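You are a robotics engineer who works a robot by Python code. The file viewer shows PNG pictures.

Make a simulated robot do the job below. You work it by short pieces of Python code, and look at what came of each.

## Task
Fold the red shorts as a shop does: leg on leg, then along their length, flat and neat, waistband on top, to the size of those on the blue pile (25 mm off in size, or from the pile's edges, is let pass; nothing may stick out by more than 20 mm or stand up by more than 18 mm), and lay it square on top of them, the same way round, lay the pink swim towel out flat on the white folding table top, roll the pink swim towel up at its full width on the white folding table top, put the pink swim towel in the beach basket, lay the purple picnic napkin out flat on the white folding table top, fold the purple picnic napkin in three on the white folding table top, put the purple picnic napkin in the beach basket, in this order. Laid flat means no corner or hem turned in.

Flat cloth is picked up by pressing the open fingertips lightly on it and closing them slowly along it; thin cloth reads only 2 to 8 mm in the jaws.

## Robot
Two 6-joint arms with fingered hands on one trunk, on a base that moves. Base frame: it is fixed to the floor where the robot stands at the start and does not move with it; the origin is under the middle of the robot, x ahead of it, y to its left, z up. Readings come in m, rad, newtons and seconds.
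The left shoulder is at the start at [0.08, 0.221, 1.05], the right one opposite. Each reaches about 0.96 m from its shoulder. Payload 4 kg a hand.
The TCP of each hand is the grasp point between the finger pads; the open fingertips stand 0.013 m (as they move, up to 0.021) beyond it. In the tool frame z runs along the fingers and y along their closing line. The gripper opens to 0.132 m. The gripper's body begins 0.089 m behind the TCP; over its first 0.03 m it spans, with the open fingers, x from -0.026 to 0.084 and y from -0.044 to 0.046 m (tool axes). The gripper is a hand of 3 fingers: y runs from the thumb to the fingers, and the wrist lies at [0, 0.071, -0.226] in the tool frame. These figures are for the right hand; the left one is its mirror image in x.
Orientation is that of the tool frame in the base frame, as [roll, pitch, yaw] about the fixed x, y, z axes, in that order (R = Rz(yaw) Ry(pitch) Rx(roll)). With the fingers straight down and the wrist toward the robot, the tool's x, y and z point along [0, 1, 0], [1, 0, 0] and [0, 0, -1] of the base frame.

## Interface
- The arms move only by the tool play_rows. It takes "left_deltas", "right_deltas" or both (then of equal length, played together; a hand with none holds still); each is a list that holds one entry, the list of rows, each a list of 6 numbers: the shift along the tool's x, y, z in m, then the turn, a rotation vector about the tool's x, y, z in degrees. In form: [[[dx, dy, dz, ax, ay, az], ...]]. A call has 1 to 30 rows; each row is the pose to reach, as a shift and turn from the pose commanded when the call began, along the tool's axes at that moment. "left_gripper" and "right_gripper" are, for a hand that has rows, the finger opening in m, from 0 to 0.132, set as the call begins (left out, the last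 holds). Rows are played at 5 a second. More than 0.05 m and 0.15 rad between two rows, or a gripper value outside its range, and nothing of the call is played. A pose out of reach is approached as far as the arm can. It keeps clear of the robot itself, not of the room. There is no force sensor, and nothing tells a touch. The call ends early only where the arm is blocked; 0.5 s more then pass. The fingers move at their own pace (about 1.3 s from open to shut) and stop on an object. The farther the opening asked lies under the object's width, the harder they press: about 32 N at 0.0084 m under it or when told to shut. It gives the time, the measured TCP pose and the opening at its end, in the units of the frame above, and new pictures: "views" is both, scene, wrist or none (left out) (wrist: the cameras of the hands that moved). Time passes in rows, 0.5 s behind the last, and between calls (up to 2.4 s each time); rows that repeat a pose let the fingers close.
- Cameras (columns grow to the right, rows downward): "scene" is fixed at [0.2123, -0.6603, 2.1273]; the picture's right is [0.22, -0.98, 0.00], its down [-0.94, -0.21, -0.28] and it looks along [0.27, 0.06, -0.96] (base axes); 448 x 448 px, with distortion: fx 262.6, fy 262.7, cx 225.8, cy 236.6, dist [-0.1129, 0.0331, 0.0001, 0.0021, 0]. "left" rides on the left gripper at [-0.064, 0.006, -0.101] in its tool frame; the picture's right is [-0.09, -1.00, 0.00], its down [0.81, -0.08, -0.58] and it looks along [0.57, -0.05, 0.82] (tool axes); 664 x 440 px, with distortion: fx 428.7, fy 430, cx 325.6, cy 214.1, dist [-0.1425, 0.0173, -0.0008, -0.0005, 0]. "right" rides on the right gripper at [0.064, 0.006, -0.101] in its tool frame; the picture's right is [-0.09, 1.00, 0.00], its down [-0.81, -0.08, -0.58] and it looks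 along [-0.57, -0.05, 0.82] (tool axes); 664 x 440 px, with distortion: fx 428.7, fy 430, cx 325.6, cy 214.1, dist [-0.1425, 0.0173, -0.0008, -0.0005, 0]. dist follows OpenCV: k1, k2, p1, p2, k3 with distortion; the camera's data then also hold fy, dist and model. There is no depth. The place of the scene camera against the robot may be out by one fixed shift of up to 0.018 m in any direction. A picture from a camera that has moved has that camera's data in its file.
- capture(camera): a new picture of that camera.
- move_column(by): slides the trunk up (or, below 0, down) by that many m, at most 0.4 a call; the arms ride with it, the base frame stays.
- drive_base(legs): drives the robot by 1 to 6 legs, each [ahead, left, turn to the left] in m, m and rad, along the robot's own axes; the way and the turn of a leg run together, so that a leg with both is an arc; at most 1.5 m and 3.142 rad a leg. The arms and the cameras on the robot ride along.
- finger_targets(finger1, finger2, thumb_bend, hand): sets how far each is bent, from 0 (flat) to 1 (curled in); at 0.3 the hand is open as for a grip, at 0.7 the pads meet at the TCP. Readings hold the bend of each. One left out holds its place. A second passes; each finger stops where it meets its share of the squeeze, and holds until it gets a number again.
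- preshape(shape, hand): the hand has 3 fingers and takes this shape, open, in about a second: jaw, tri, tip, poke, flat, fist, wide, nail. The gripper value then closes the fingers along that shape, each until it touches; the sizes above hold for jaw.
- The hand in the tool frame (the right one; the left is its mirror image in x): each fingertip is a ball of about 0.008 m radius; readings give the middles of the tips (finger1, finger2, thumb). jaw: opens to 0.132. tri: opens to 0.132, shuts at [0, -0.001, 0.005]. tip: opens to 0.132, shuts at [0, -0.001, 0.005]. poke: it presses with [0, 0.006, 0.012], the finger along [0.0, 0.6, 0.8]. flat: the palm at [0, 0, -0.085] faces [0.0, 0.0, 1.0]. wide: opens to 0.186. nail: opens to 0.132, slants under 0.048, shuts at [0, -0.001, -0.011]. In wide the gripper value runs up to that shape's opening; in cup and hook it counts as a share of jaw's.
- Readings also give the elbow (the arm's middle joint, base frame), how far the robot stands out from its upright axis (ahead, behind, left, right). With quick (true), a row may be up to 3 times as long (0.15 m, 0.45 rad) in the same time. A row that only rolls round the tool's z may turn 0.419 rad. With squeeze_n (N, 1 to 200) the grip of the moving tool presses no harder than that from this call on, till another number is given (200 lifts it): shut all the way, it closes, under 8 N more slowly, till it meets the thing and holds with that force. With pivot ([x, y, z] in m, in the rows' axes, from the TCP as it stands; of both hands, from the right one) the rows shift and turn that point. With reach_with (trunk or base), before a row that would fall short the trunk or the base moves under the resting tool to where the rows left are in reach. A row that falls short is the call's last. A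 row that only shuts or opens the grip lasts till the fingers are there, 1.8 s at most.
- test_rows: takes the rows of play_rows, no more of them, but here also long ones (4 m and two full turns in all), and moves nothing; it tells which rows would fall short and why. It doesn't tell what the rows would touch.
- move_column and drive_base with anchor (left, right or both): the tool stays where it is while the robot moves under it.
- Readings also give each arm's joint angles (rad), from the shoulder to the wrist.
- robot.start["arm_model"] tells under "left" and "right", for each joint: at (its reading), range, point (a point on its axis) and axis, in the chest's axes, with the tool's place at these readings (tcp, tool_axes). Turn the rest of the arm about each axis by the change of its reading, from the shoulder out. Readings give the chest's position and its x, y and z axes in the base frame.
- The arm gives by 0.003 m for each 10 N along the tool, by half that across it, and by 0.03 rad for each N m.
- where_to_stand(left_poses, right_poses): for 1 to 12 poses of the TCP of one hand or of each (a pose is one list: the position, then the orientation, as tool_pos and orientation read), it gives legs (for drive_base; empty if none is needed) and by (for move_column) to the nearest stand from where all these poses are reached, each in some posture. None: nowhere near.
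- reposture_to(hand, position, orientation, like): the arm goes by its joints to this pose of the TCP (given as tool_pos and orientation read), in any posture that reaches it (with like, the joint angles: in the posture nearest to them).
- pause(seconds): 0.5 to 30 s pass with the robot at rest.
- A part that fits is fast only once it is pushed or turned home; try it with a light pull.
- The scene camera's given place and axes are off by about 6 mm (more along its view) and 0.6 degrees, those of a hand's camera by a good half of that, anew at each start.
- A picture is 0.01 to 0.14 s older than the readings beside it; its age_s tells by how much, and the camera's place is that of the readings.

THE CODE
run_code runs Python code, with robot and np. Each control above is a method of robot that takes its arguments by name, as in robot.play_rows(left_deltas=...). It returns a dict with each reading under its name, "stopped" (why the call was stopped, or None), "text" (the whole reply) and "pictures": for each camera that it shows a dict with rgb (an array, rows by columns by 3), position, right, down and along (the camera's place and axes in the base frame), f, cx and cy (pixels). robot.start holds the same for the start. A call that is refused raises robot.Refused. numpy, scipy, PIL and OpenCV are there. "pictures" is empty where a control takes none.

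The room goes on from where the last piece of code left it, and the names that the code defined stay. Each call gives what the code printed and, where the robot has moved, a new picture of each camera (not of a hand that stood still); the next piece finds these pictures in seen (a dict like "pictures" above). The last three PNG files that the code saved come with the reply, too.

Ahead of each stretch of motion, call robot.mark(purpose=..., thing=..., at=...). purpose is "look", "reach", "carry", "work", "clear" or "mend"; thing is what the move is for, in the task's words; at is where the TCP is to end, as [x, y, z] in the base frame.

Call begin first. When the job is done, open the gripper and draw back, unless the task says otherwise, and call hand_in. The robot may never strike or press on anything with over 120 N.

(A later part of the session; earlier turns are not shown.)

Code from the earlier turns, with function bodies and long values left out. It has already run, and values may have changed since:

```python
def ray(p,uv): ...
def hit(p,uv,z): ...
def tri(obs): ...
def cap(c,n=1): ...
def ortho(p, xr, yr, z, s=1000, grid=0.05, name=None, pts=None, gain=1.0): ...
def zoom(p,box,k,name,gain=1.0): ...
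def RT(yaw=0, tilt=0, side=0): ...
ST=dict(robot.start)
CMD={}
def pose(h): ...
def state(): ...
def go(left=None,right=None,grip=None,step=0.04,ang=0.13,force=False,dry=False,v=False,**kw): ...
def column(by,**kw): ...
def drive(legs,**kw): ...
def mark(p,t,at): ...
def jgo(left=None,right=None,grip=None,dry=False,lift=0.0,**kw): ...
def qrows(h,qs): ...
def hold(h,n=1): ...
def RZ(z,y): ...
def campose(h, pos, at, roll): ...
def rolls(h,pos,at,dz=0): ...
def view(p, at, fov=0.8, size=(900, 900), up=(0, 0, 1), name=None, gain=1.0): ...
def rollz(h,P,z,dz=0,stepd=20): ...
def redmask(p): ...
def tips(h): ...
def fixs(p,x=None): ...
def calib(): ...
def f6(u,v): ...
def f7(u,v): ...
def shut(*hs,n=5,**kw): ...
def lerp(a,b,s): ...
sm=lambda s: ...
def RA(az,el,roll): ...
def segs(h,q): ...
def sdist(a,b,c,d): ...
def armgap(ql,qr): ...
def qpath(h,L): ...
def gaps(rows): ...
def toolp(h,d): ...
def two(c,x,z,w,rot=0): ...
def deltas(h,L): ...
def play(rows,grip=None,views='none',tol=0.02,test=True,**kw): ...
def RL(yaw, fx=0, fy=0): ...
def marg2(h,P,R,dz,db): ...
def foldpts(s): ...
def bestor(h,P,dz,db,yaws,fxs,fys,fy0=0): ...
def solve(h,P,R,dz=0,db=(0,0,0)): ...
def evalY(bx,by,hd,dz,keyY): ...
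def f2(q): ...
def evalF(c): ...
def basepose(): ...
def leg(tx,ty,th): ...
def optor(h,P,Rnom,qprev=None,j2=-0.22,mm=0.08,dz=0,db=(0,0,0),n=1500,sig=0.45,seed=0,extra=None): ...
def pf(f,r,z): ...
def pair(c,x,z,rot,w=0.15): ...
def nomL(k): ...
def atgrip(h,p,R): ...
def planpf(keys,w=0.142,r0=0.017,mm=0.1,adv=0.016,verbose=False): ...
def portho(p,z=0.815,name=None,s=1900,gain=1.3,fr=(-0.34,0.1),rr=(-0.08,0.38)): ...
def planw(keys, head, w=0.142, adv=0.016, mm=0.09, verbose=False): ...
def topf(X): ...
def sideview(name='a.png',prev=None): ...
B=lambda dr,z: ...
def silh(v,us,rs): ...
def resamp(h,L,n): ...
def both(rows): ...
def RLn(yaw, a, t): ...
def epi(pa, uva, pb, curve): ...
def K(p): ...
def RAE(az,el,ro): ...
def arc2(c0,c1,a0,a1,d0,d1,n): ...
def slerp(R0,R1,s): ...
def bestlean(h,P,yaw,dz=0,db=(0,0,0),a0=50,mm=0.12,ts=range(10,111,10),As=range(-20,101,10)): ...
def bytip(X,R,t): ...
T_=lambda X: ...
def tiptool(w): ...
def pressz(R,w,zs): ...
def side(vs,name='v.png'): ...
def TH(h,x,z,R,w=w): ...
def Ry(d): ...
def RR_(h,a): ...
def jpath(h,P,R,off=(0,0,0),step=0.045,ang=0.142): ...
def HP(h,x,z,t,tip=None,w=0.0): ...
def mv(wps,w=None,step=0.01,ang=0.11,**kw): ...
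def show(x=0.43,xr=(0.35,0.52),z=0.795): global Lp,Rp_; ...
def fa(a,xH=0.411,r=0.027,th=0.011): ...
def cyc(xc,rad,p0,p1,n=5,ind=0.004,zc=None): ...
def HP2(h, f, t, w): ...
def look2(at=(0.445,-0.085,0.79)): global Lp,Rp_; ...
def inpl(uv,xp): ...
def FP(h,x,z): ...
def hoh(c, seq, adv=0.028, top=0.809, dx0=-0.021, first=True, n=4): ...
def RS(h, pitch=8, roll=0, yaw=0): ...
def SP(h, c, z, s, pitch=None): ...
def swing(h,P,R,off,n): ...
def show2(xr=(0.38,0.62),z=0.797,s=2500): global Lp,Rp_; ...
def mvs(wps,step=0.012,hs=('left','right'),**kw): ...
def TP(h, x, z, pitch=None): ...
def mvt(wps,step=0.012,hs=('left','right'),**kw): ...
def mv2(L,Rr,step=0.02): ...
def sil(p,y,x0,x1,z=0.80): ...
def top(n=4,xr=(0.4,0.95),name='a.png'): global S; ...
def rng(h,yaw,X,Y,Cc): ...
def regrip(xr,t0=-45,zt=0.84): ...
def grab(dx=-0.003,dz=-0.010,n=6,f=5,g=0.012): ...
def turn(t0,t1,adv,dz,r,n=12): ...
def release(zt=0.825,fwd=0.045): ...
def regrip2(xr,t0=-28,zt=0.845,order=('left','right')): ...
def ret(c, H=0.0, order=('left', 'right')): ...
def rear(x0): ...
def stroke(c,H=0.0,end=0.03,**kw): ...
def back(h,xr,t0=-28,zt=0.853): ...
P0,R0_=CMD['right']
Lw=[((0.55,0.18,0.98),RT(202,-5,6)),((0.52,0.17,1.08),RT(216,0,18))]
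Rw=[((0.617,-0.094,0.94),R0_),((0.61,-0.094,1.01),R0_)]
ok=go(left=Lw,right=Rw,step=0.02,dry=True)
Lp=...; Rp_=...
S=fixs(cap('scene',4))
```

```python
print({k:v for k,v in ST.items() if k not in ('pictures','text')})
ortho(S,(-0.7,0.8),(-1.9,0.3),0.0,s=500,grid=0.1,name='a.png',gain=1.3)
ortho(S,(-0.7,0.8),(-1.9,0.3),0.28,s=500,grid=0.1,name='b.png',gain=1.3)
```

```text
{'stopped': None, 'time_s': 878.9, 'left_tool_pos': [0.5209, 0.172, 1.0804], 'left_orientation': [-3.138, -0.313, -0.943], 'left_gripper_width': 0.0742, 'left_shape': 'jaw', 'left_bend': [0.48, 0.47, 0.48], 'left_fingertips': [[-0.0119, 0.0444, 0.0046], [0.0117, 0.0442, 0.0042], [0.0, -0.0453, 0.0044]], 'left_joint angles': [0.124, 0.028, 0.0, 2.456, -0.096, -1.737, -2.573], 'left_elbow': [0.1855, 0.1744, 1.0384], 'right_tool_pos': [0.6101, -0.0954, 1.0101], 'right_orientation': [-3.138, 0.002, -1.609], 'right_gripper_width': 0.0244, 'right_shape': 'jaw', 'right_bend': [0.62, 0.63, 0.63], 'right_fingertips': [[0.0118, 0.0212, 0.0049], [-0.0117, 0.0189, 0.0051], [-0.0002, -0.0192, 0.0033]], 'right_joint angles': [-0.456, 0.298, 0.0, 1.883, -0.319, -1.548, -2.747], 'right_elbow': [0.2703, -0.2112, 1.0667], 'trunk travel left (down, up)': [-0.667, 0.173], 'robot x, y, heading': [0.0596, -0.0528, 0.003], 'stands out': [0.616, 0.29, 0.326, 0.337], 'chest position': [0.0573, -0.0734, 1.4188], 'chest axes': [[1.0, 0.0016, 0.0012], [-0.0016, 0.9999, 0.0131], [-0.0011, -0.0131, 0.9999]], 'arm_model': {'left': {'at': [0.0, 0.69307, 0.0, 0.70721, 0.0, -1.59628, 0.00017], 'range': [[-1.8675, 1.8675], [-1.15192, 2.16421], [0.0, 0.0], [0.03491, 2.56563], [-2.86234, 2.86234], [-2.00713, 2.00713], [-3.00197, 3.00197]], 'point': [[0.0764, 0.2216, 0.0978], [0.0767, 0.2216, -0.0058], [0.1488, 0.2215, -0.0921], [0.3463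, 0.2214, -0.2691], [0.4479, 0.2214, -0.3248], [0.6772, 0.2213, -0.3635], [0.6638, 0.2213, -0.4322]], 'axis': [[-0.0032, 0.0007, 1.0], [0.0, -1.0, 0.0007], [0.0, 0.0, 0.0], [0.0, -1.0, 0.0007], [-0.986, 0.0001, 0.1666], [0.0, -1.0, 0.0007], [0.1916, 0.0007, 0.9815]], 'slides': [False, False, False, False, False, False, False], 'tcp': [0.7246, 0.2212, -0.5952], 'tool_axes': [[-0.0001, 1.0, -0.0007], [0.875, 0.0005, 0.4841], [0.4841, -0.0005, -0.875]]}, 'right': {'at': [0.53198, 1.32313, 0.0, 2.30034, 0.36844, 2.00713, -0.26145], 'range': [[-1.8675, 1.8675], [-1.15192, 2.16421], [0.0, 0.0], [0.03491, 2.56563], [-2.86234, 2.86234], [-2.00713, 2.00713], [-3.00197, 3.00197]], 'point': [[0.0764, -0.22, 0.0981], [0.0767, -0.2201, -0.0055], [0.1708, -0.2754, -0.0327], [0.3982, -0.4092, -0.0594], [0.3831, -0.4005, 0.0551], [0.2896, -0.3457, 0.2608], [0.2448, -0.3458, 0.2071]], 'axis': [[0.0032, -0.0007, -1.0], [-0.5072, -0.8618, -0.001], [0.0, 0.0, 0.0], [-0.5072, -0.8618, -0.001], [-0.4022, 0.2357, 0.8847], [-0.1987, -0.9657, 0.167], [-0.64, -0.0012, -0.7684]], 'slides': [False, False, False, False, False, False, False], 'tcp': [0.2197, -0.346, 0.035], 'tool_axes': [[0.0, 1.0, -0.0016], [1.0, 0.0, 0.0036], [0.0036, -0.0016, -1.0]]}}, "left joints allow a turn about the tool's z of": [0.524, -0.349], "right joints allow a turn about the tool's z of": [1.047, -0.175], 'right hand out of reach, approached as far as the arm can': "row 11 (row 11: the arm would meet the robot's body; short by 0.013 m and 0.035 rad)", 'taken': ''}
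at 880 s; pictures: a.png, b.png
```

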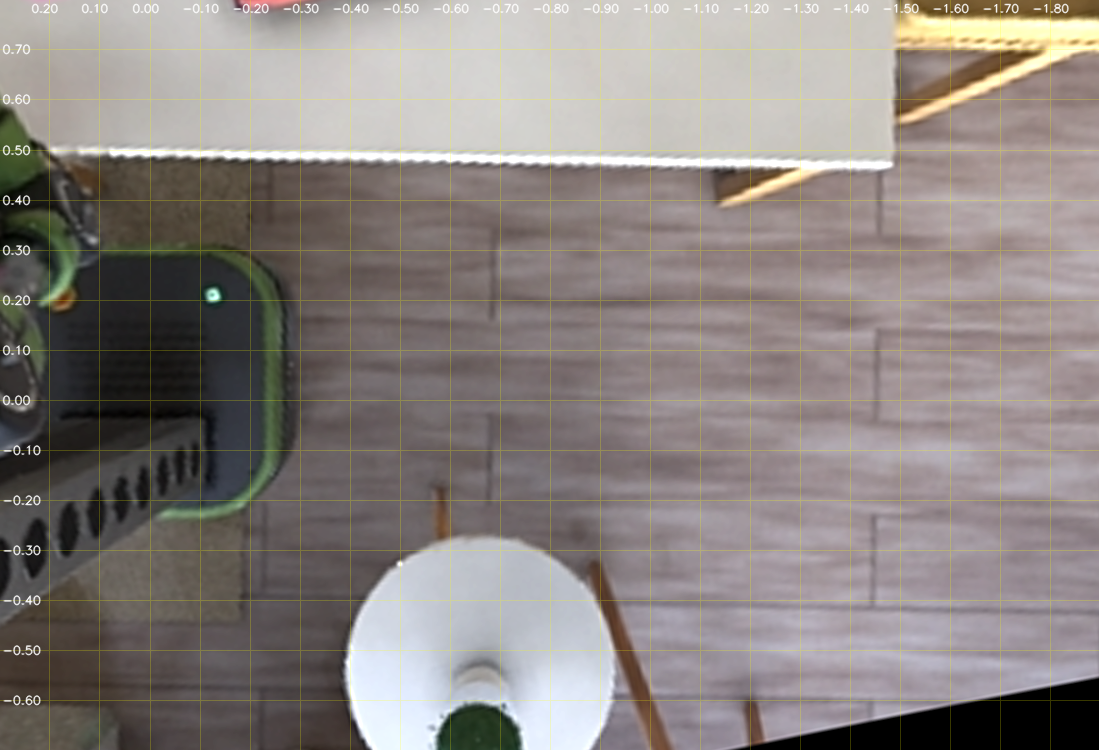

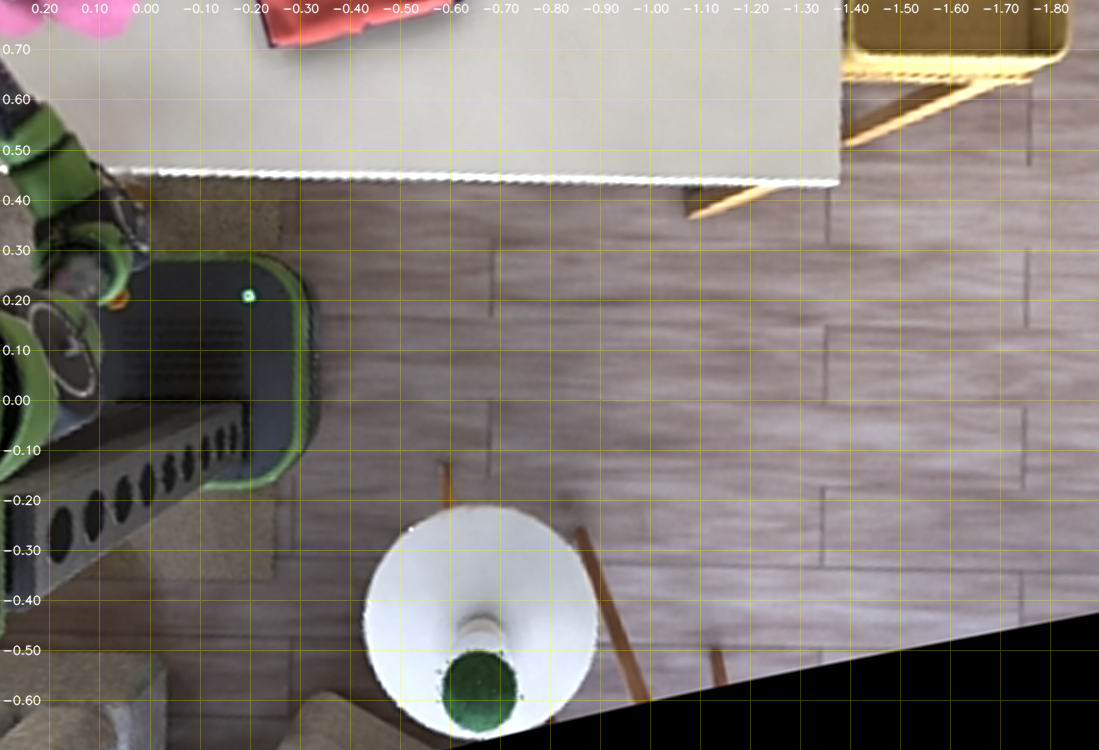

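```python
b=basepose()
for bx,by in [(0.10,-0.93),(0.10,-1.0),(0.10,-1.1)]:
  for dz in (0,-0.08,-0.15,-0.22):
    o=[]
    for P in [(0.76,-1.44,0.68),(0.76,-1.42,0.95),(0.76,-1.29,0.68)]:
        q,m=solve('right',P,RT(88),dz,(bx-b[0],by-b[1],0))
        o.append(None if q is None else (round(m,2),q.round(2).tolist()))
    print(bx,by,dz,o)
```

```text
0.1 -0.93 0 [None, (np.float64(0.49), [0.33, 0.72, 0.0, 1.03, -0.68, -1.52, -1.91]), None]
0.1 -0.93 -0.08 [None, (np.float64(0.34), [0.33, 0.76, 0.0, 1.18, -0.68, -1.67, -2.03]), None]
0.1 -0.93 -0.15 [(np.float64(0.33), [0.37, 0.88, 0.0, 0.36, -0.76, -1.11, -1.59]), (np.float64(0.22), [0.33, 0.84, 0.0, 1.26, -0.7, -1.79, -2.13]), (np.float64(0.58), [0.13, 0.64, 0.0, 0.82, -0.72, -1.42, -1.56])]
0.1 -0.93 -0.22 [(np.float64(0.64), [0.37, 0.75, 0.0, 0.83, -0.69, -1.36, -1.83]), (np.float64(0.12), [0.33, 0.93, 0.0, 1.29, -0.72, -1.89, -2.22]), (np.float64(0.41), [0.13, 0.61, 0.0, 1.08, -0.71, -1.6, -1.71])]
0.1 -1.0 0 [None, (np.float64(0.38), [0.22, 0.65, 0.0, 1.15, -0.7, -1.62, -1.86]), None]
0.1 -1.0 -0.08 [None, (np.float64(0.23), [0.22, 0.7, 0.0, 1.29, -0.72, -1.77, -1.99]), None]
0.1 -1.0 -0.15 [(np.float64(0.65), [0.26, 0.71, 0.0, 0.69, -0.73, -1.3, -1.62]), (np.float64(0.12), [0.22, 0.78, 0.0, 1.36, -0.74, -1.89, -2.09]), (np.float64(0.5), [0.01, 0.62, 0.0, 0.85, -0.71, -1.51, -1.48])]
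0.1 -1.0 -0.22 [(np.float64(0.52), [0.26, 0.66, 0.0, 0.98, -0.7, -1.48, -1.79]), (np.float64(0.03), [0.22, 0.88, 0.0, 1.39, -0.78, -1.98, -2.18]), (np.float64(0.33), [0.01, 0.59, 0.0, 1.1, -0.72, -1.68, -1.63])]
0.1 -1.1 0 [None, (np.float64(0.26), [0.06, 0.61, 0.0, 1.22, -0.73, -1.75, -1.75]), None]
0.1 -1.1 -0.08 [None, (np.float64(0.11), [0.06, 0.66, 0.0, 1.36, -0.76, -1.9, -1.89]), None]
0.1 -1.1 -0.15 [(np.float64(0.56), [0.09, 0.63, 0.0, 0.83, -0.72, -1.45, -1.54]), (np.float64(0.0), [0.05, 0.75, 0.0, 1.43, -0.81, -2.0, -2.0]), (np.float64(0.41), [-0.16, 0.65, 0.0, 0.78, -0.7, -1.6, -1.33])]
0.1 -1.1 -0.22 [(np.float64(0.38), [0.09, 0.6, 0.0, 1.09, -0.71, -1.62, -1.69]), (np.float64(-0.09), [0.05, 0.85, 0.0, 1.45, -0.86, -2.1, -2.11]), (np.float64(0.23), [-0.16, 0.62, 0.0, 1.05, -0.71, -1.77, -1.48])]
at 880 s; pictures: none, as the robot has not moved
```

```python
mark('carry','pink swim towel',(0.745,-1.39,1.06))
Rw=[((0.62,-0.14,1.06),RT(167)),((0.70,-0.51,1.07),RT(88))]
ok=go(right=Rw,step=0.03,ang=0.11,dry=True)
if ok:
    go(right=Rw,step=0.03,ang=0.11)
    state()
    b=basepose()
    legs=[[0.14-b[0],-0.27-b[1],-b[2]],[0,-0.45,0],[-0.04,-0.23,0]]
    print(legs)
    r=drive(legs);print(r['stopped']);state()
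    Lp=cap('left',2);Rp_=cap('right',2)
    side([Lp,Rp_],'v.png')
```

```text
chk right n 16 margin 0.16 elbowz 1.07 jump 0.09 qend [ 0.26  0.71  0.    1.4  -0.73 -1.84 -2.09]  []
left [0.521  0.1718 1.0803] err [0.001  0.0018 0.0003] rot err 0.2 w 0.0742 q [ 0.13  0.03  0.    2.46 -0.09 -1.74 -2.57]
right [ 0.7009 -0.5123  1.0696] err [ 0.0009 -0.0023 -0.0004] rot err 0.3 w 0.0244 q [ 0.26  0.7   0.    1.41 -0.72 -1.84 -2.09]
base [0.0596, -0.053, 0.003] chest [0.0565, -0.0735, 1.4183] t 883.6
[[np.float64(0.08350000000000002), np.float64(-0.1965), np.float64(-0.0014999988750015187)], [0, -0.45, 0], [-0.04, -0.23, 0]]
None
left [ 0.5649 -0.7029  1.0789] err [0. 0. 0.] rot err 0.0 w 0.0742 q [ 0.07  0.04  0.    2.47 -0.14 -1.76 -2.55]
right [ 0.7453 -1.3874  1.0689] err [0. 0. 0.] rot err 0.0 w 0.0244 q [ 0.29  0.71  0.    1.38 -0.69 -1.82 -2.1 ]
base [0.1037, -0.9331, -0.0] chest [0.1016, -0.9288, 1.4147] t 890.0
at 891 s; pictures: scene, right, left, v.png
```

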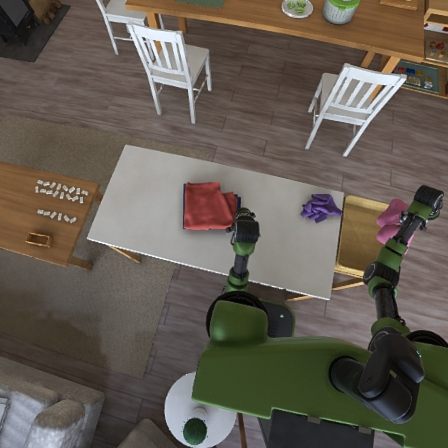

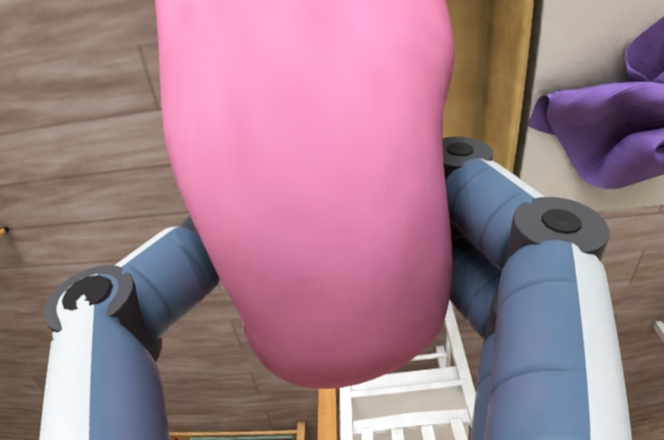

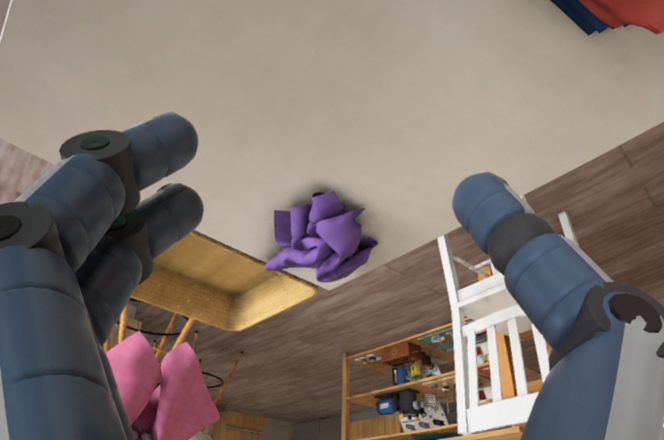

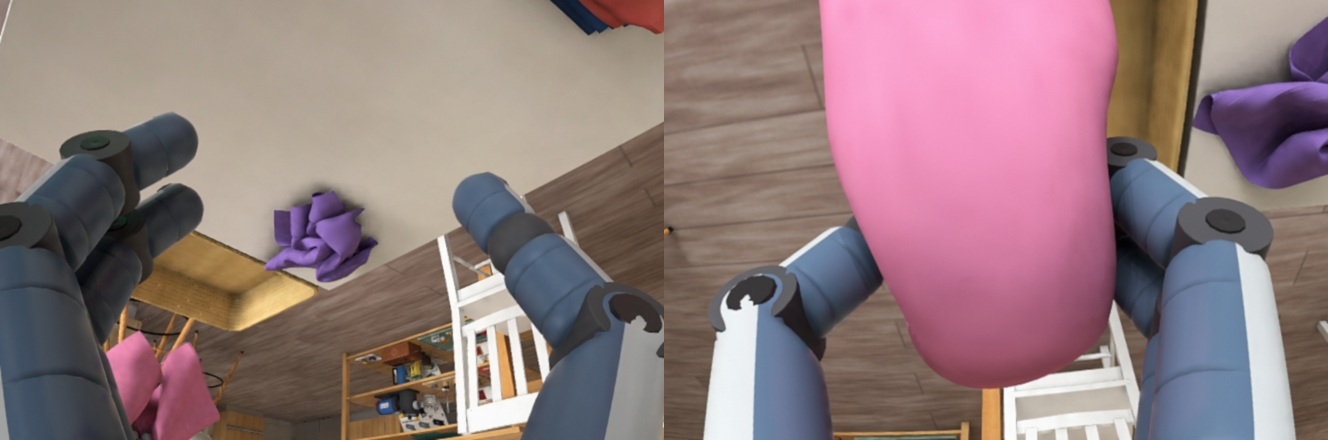

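```python
Lp=cap('left',4)
LB1=Lp;SB0=S
view(Lp,(0.8,-1.35,0.88),0.8,name='w.png',gain=1.2)
zoom(Lp,(100,200,400,440),4,'a.png',1.2)
zoom(S,(320,180,420,300),9,'b.png',1.1)
```

```text
at 892 s; pictures: w.png, a.png, b.png
```

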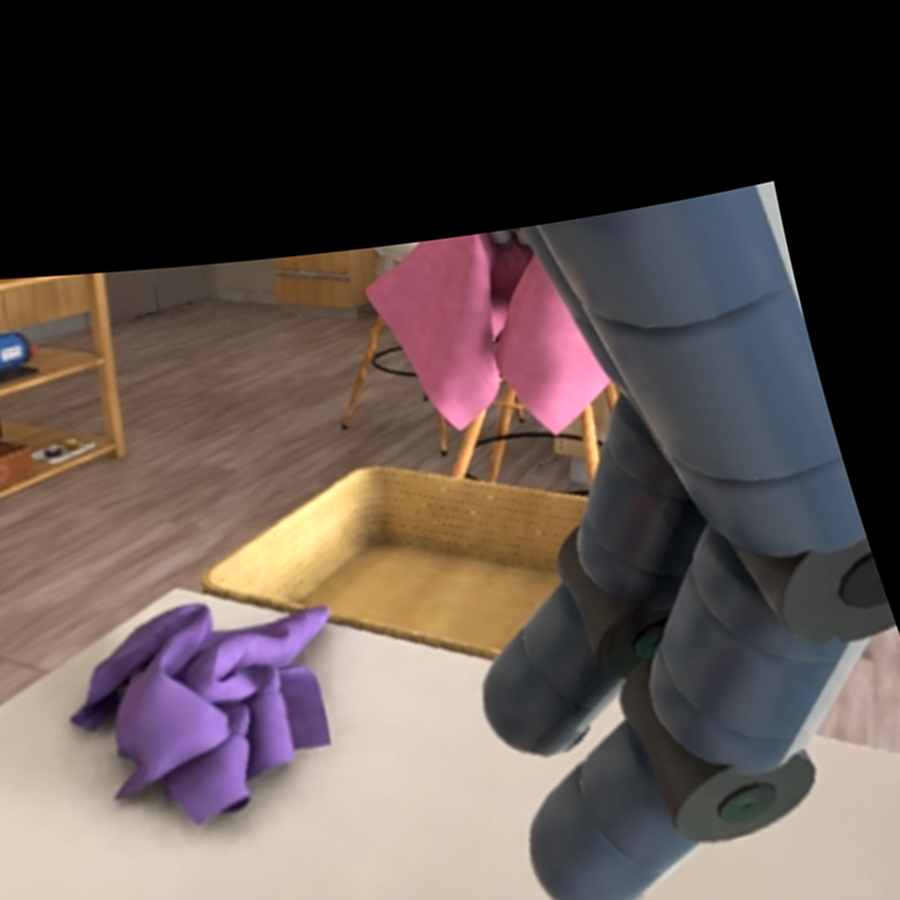

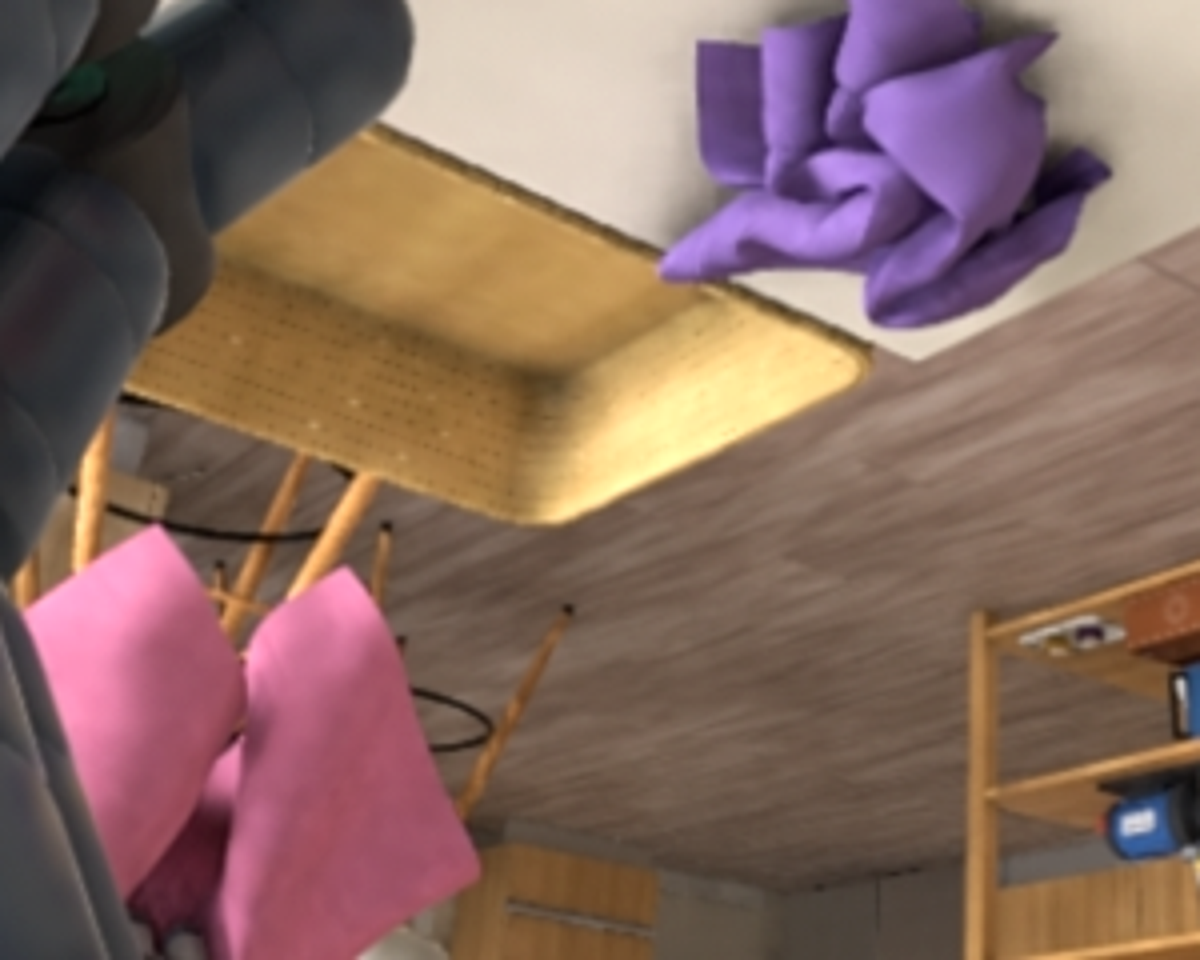

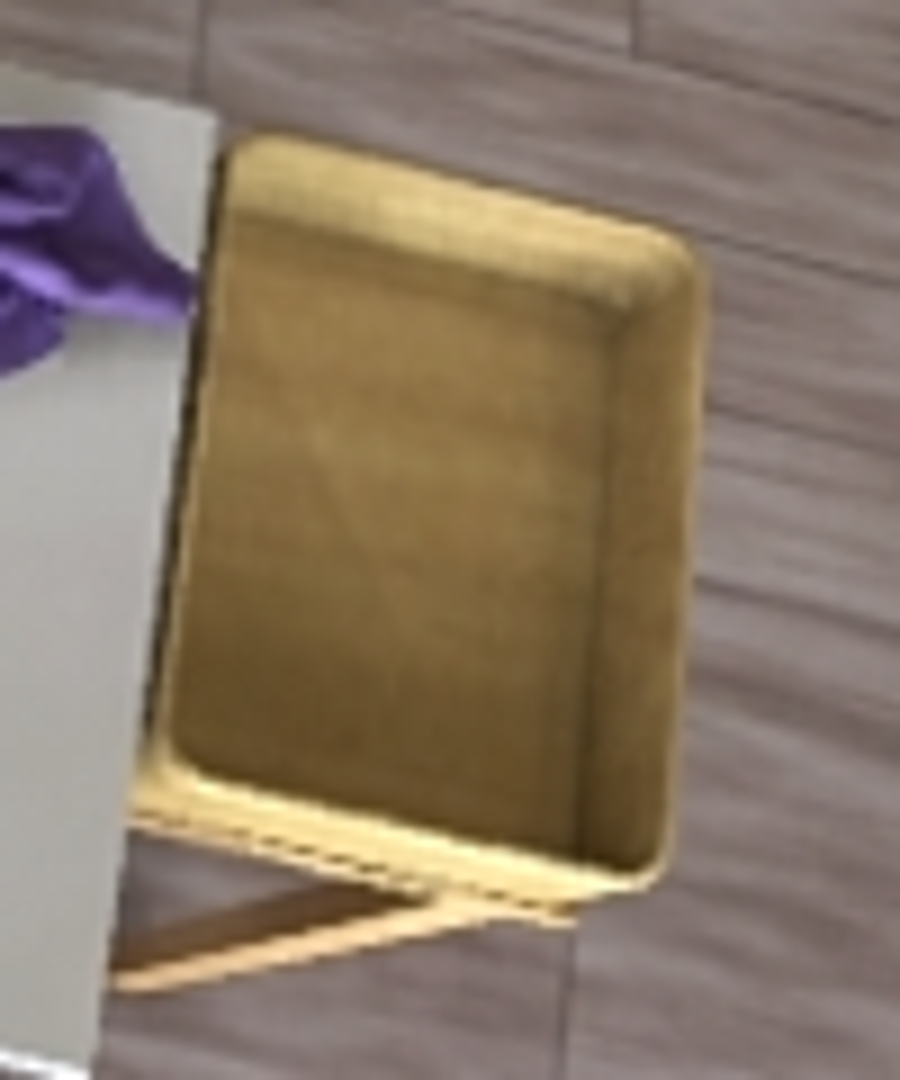

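```python
def Z(box,k,uv): return (box[0]+uv[0]/k-0.5,box[1]+uv[1]/k-0.5)
bl,bs=(100,200),(320,180)
for n,a,b_ in [('rimFR',(548,523),(695,245)),('floorFR',(545,378),(620,312)),('rimFL',(868,362),(238,145)),('table',(920,358),(218,114))]:
    print(n,tri([(Lp,Z(bl,4,a)),(S,Z(bs,9,b_))]))
S1=fixs(cap('scene',4))
zoom(S1,(350,180,448,280),9,'b.png',1.1)
for uv in [(160,525),(345,568),(480,875)]:
    d=ray(Lp,[Z(bl,4,uv)])[0];o=Lp['position']
    print([ (o+d*(y-o[1])/d[1]).round(3) for y in (-1.42,-1.38,-1.34)])
```

```text
rimFR (array([ 0.9809, -1.526 ,  0.7747]), [array([-0.2, -0.1]), array([-0. , -0.1])])
floorFR (array([ 0.9695, -1.5334,  0.6797]), [array([0.5, 0.3]), array([-0. ,  0.2])])
rimFL (array([ 0.9727, -1.2135,  0.7802]), [array([-0.4, -0.2]), array([-0.1, -0.2])])
table (array([ 0.9945, -1.2005,  0.7749]), [array([-0.4, -0.1]), array([-0.1, -0.2])])
[array([ 0.724, -1.42 ,  0.882]), array([ 0.713, -1.38 ,  0.896]), array([ 0.702, -1.34 ,  0.91 ])]
[array([ 0.818, -1.42 ,  0.876]), array([ 0.802, -1.38 ,  0.89 ]), array([ 0.786, -1.34 ,  0.904])]
[array([ 0.916, -1.42 ,  1.004]), array([ 0.895, -1.38 ,  1.011]), array([ 0.874, -1.34 ,  1.019])]
at 892 s; pictures: b.png
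```

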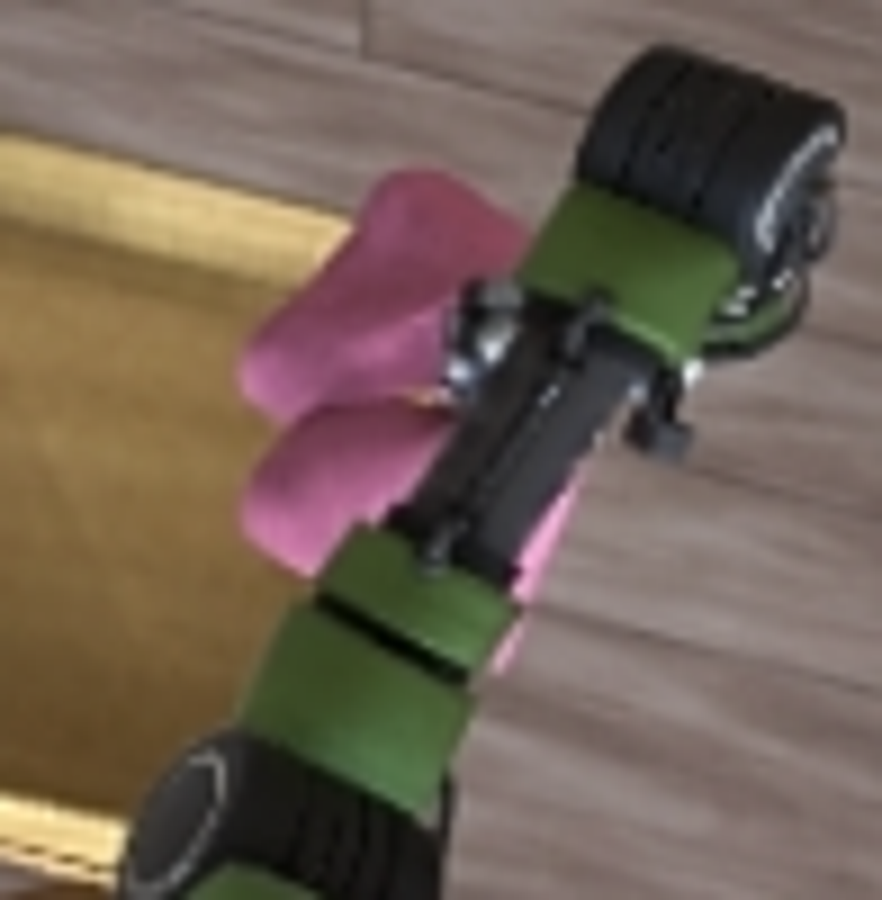

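```python
mark('carry','pink swim towel',(0.765,-1.445,0.90))
Lw=[((0.61,-1.05,1.17),RT(207,0,10))]
Rw=[((0.765,-1.445,1.06),RT(89))]
print(solve('left',(0.61,-1.05,1.0),RT(207,0,10),-0.17))
ok=go(left=Lw,right=Rw,step=0.04,dry=True)
if ok:
    go(left=Lw,right=Rw,step=0.04)
    column(-0.165)
    state()
    Lp=cap('left',2);Rp_=cap('right',2)
    view(Lp,(0.765,-1.38,0.78),0.9,name='w.png',gain=1.2)
```

```text
(array([-0.7701,  0.6555,  0.    ,  1.8646, -0.6735, -2.    , -2.2907]), np.float64(0.0071527300676266226))
chk left n 10 margin -0.00 elbowz 1.04 jump 0.13 qend [-0.77  0.66  0.    1.86 -0.67 -2.   -2.29] BAD [(7, [-0.67, 0.52, 0.0, 2.07, -0.63, -2.01, -2.34]), (8, [-0.72, 0.59, 0.0, 1.97, -0.66, -2.01, -2.32])]
chk right n 10 margin 0.20 elbowz 1.16 jump 0.03 qend [ 0.37  0.82  0.    1.16 -0.65 -1.68 -2.09]  []
at 892 s; pictures: none, as the robot has not moved
```

```python
Lw=[((0.62,-1.06,1.16),RT(207,-4,17))]
ok=go(left=Lw,right=Rw,step=0.04,dry=True)
if ok:
    go(left=Lw,right=Rw,step=0.04)
    column(-0.165)
    state()
    Lp=cap('left',2);Rp_=cap('right',2)
    view(Lp,(0.765,-1.38,0.78),0.9,name='w.png',gain=1.2)
```

```text
chk left n 10 margin 0.11 elbowz 1.04 jump 0.12 qend [-0.78  0.58  0.    1.92 -0.66 -1.87 -2.2 ]  []
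chk right n 10 margin 0.20 elbowz 1.16 jump 0.03 qend [ 0.37  0.82  0.    1.16 -0.65 -1.68 -2.09]  []
left [ 0.6197 -1.0611  0.9966] err [0. 0. 0.] rot err 0.0 w 0.0742 q [-0.79  0.57  0.    1.94 -0.67 -1.87 -2.2 ]
right [ 0.7636 -1.4474  0.8966] err [0. 0. 0.] rot err 0.0 w 0.0244 q [ 0.37  0.8   0.    1.19 -0.65 -1.68 -2.11]
base [0.1037, -0.9331, -0.0] chest [0.1026, -0.9298, 1.2502] t 897.5
at 898 s; pictures: scene, right, left, w.png
```

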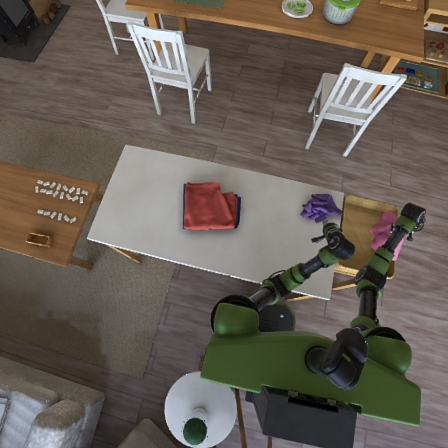

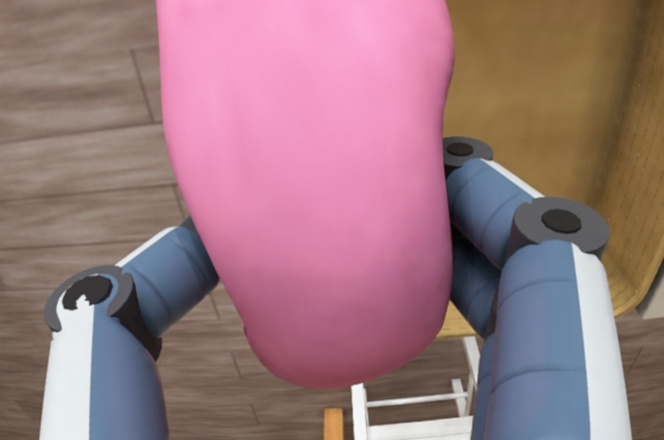

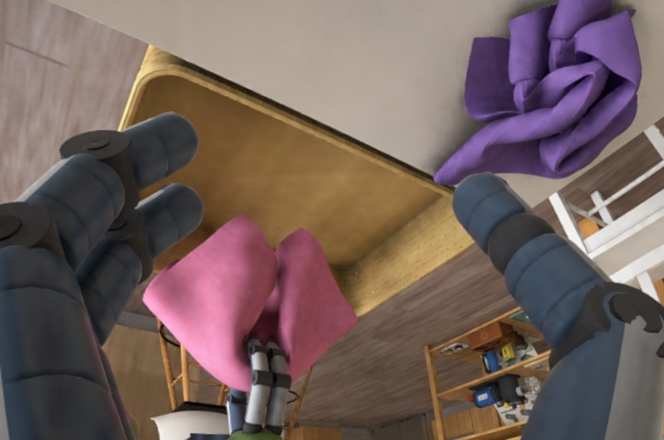

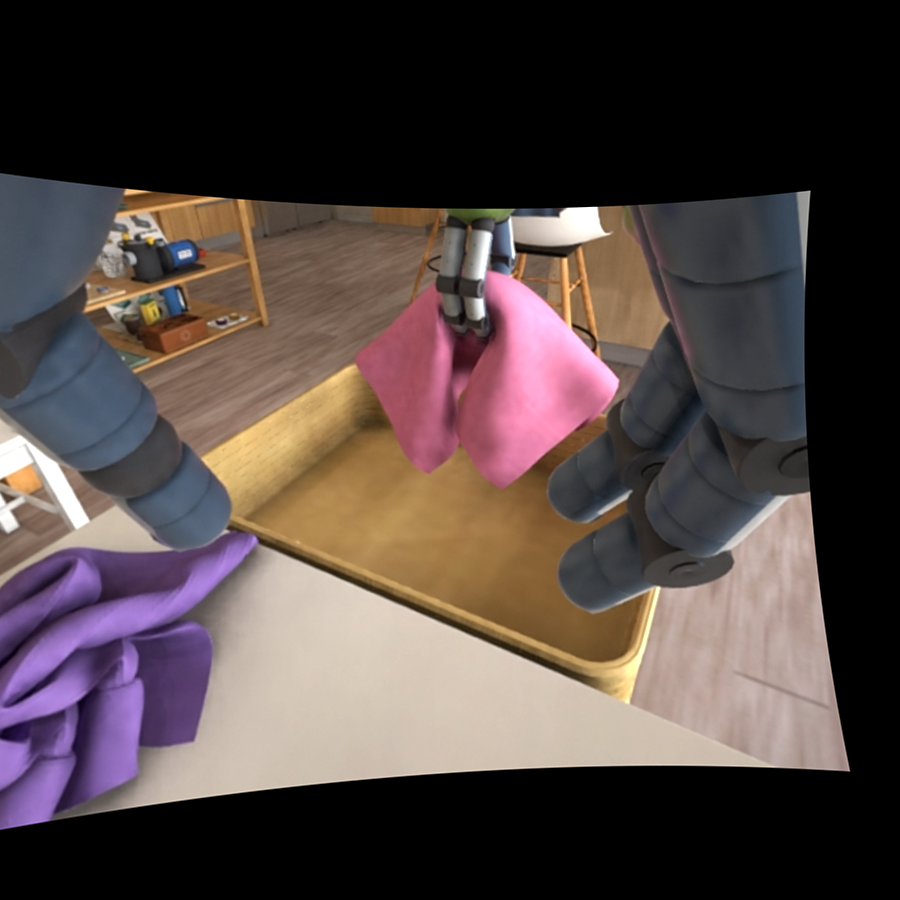

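```python
def moved(p,P0,R0,P1,R1):
    M=R1@R0.T;q=dict(p);q['position']=M@(np.array(p['position'])-P0)+P1
    for k in('right','down','along'): q[k]=M@np.array(p[k])
    return q
LBm=moved(LB1,np.array([0.7453,-1.3874,1.0689]),RT(88),*pose('right'))
for n,a,b_ in [('nearflap',Z(bl,4,(160,525)),(243,214)),('farflap',Z(bl,4,(345,568)),(300,227)),('farend',Z(bl,4,(480,875)),(357,319))]:
    print(n,tri([(LBm,a),(Lp,b_)]))
S1=fixs(cap('scene',4))
zoom(S1,(330,180,430,280),9,'b.png',1.1)
zoom(Lp,(100,180,400,440),3.5,'a.png',1.2)
for uv in [(143,298),(357,319)]:
    d=ray(Lp,[uv])[0];o=Lp['position']
    print([ (o+d*(y-o[1])/d[1]).round(3) for y in (-1.48,-1.45,-1.42)])
```

```text
nearflap (array([ 0.7177, -1.3962,  0.7397]), [array([-0., -0.]), array([0. , 0.1])])
farflap (array([ 0.7995, -1.3927,  0.7338]), [array([-0.5, -0.3]), array([0.6, 0.3])])
farend (array([ 0.8936, -1.406 ,  0.8435]), [array([-1.1, -0.9]), array([1.6, 1. ])])
[array([ 0.631, -1.48 ,  0.841]), array([ 0.628, -1.45 ,  0.856]), array([ 0.624, -1.42 ,  0.87 ])]
[array([ 0.948, -1.48 ,  0.802]), array([ 0.925, -1.45 ,  0.819]), array([ 0.902, -1.42 ,  0.835])]
at 899 s; pictures: b.png, a.png
```

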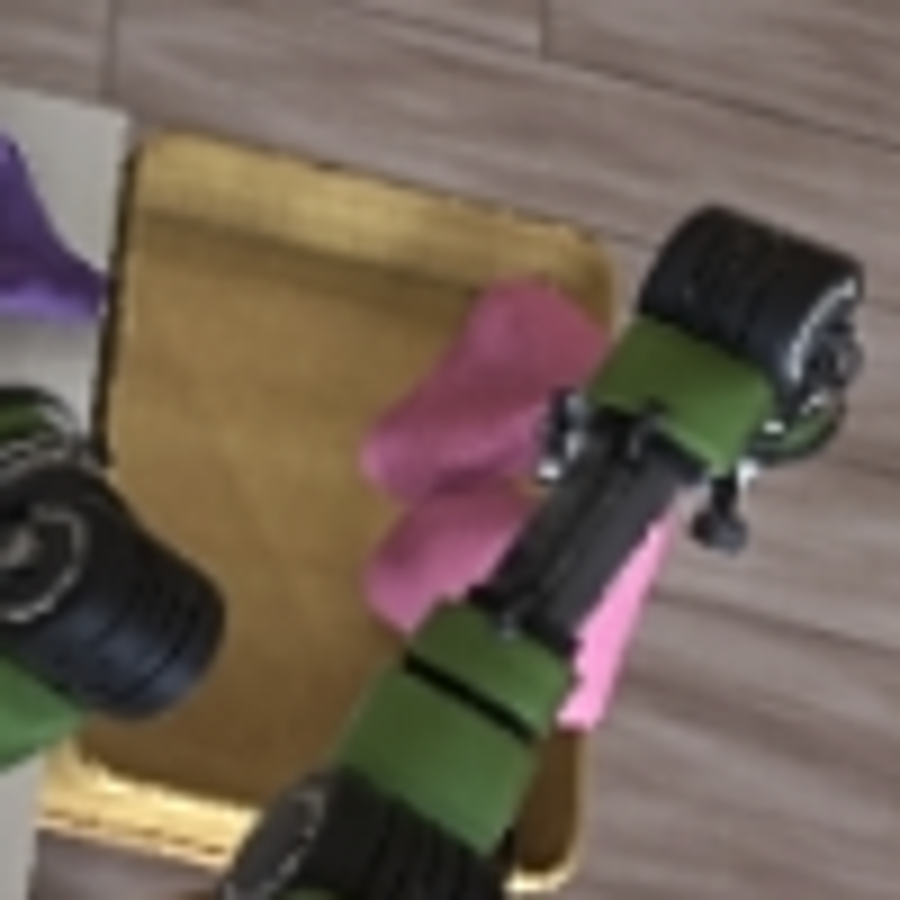

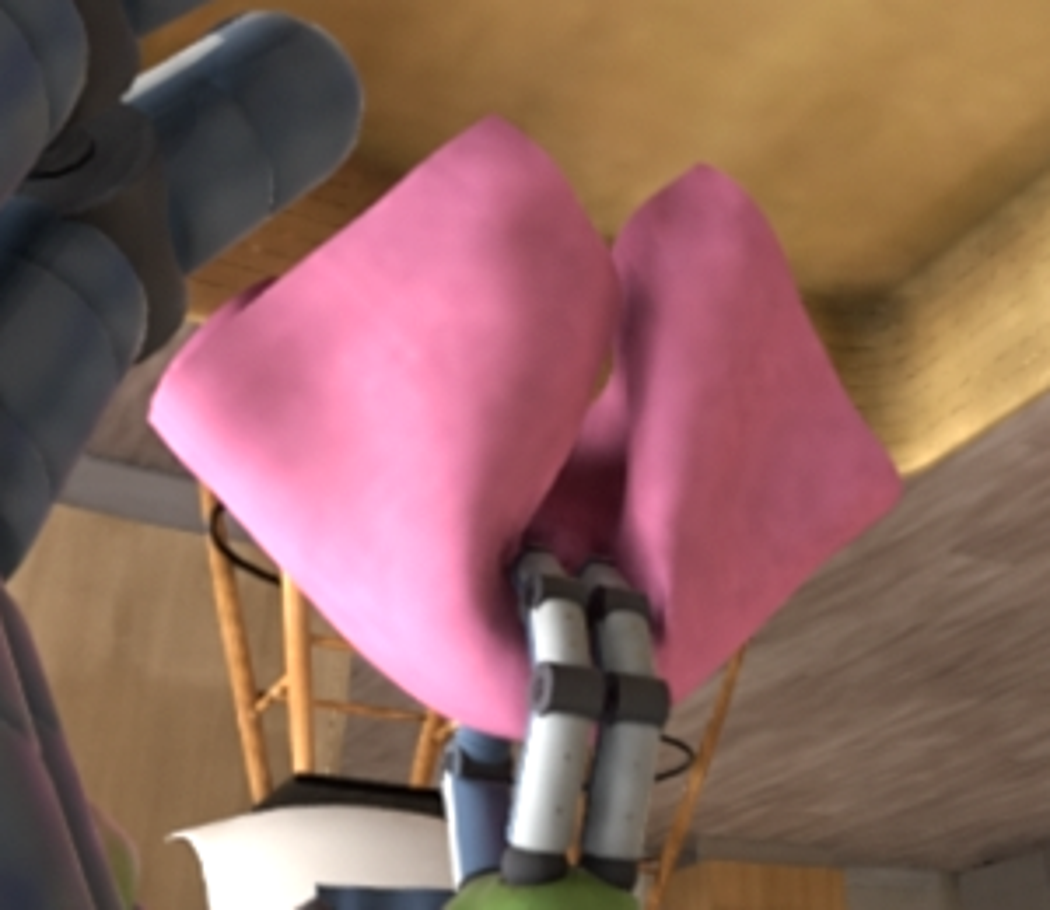

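```python
mark('carry','pink swim towel',(0.765,-1.305,0.705))
Rr=RT(89)
go(right=[((0.765,-1.455,0.85),Rr),((0.765,-1.44,0.835),Rr),((0.765,-1.395,0.822),Rr),((0.765,-1.355,0.795),Rr)],step=0.014)
state()
Lp=cap('left',2);Rp_=cap('right',2)
view(Lp,(0.765,-1.36,0.76),0.8,name='w.png',gain=1.2)
S1=fixs(cap('scene',4))
zoom(S1,(330,180,430,280),9,'b.png',1.1)
```

```text
left [ 0.6194 -1.0616  0.9955] err [-0.0003 -0.0005 -0.0011] rot err 0.1 w 0.0742 q [-0.79  0.57  0.    1.93 -0.67 -1.87 -2.2 ]
right [ 0.7646 -1.3556  0.7944] err [-0.0004 -0.0006 -0.0006] rot err 0.3 w 0.0244 q [ 0.22  0.65  0.    1.17 -0.68 -1.63 -1.88]
base [0.1037, -0.9331, -0.0] chest [0.1022, -0.9294, 1.2503] t 901.8
at 902 s; pictures: scene, right, w.png, b.png
```

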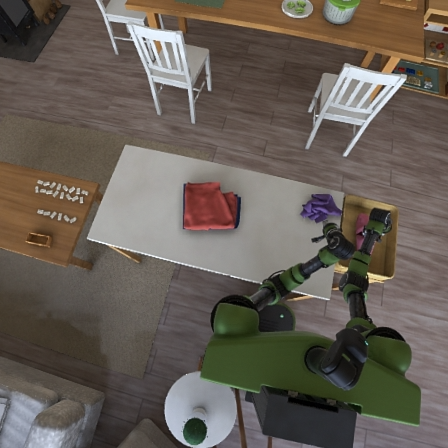

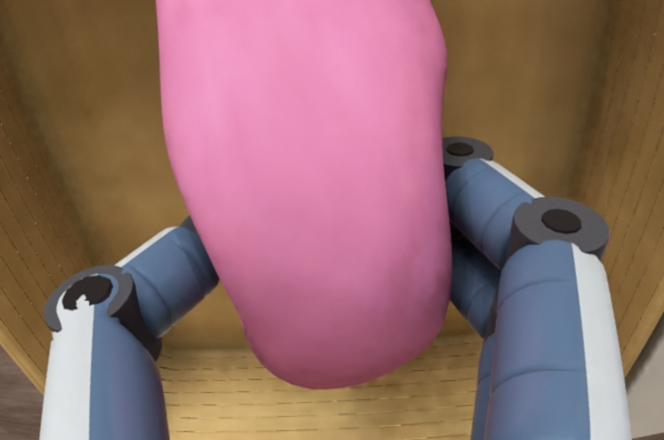

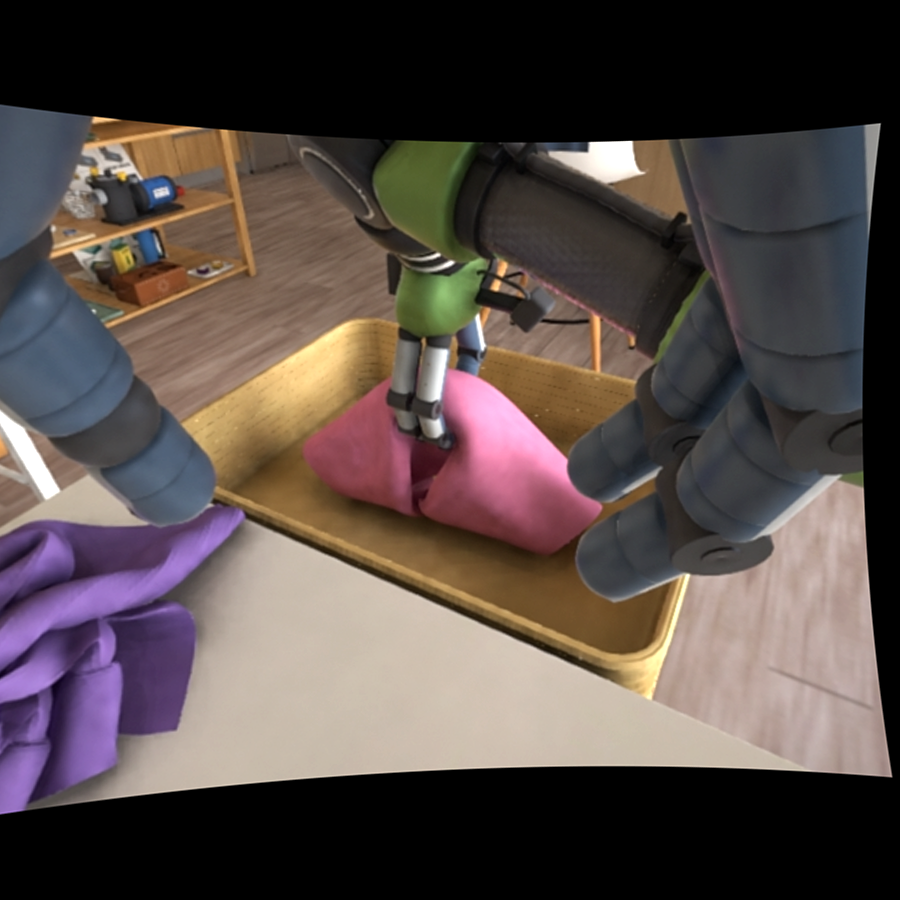

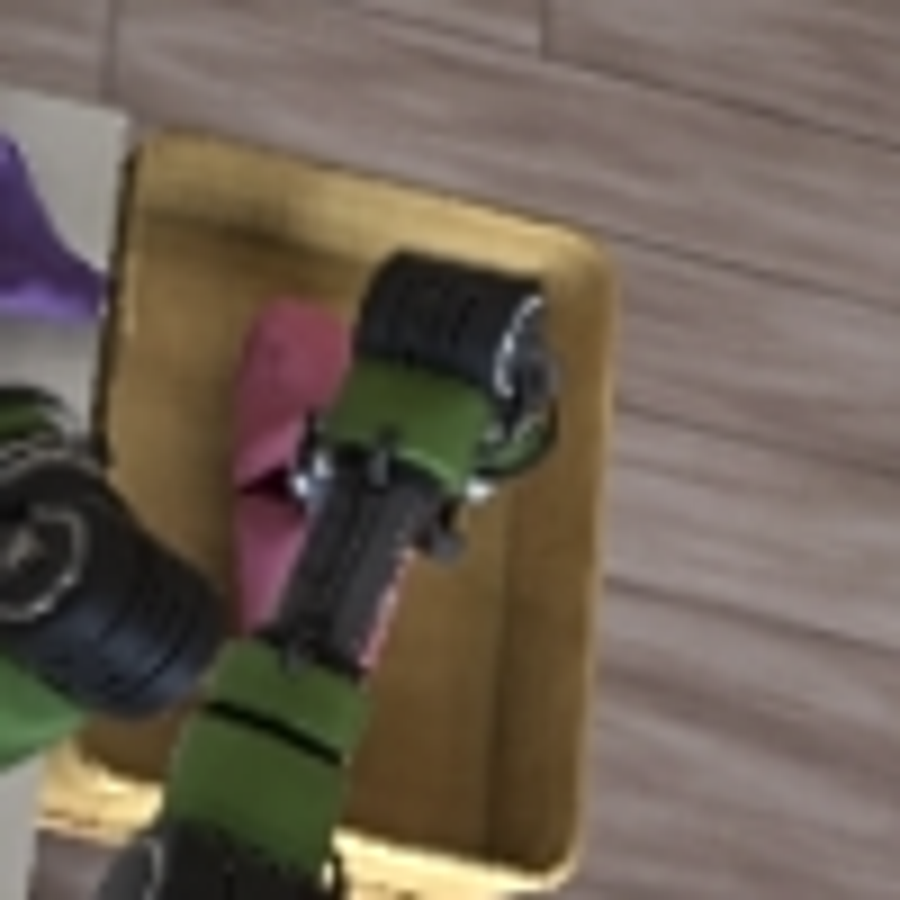

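```python
go(right=[((0.765,-1.33,0.765),Rr),((0.765,-1.312,0.725),Rr)],step=0.011)
state()
Lp=cap('left',2);Rp_=cap('right',2)
view(Lp,(0.765,-1.33,0.74),0.8,name='w.png',gain=1.2)
S1=fixs(cap('scene',4))
zoom(S1,(330,180,430,280),9,'b.png',1.1)
```

```text
left [ 0.6194 -1.0615  0.9956] err [-0.0003 -0.0004 -0.001 ] rot err 0.1 w 0.0742 q [-0.79  0.57  0.    1.93 -0.67 -1.87 -2.2 ]
right [ 0.7645 -1.311   0.7246] err [-0.0005  0.001  -0.0004] rot err 0.3 w 0.0244 q [ 0.15  0.61  0.    1.03 -0.69 -1.53 -1.72]
base [0.1037, -0.9331, -0.0] chest [0.1021, -0.9293, 1.2503] t 904.1
at 904 s; pictures: scene, right, w.png, b.png
```

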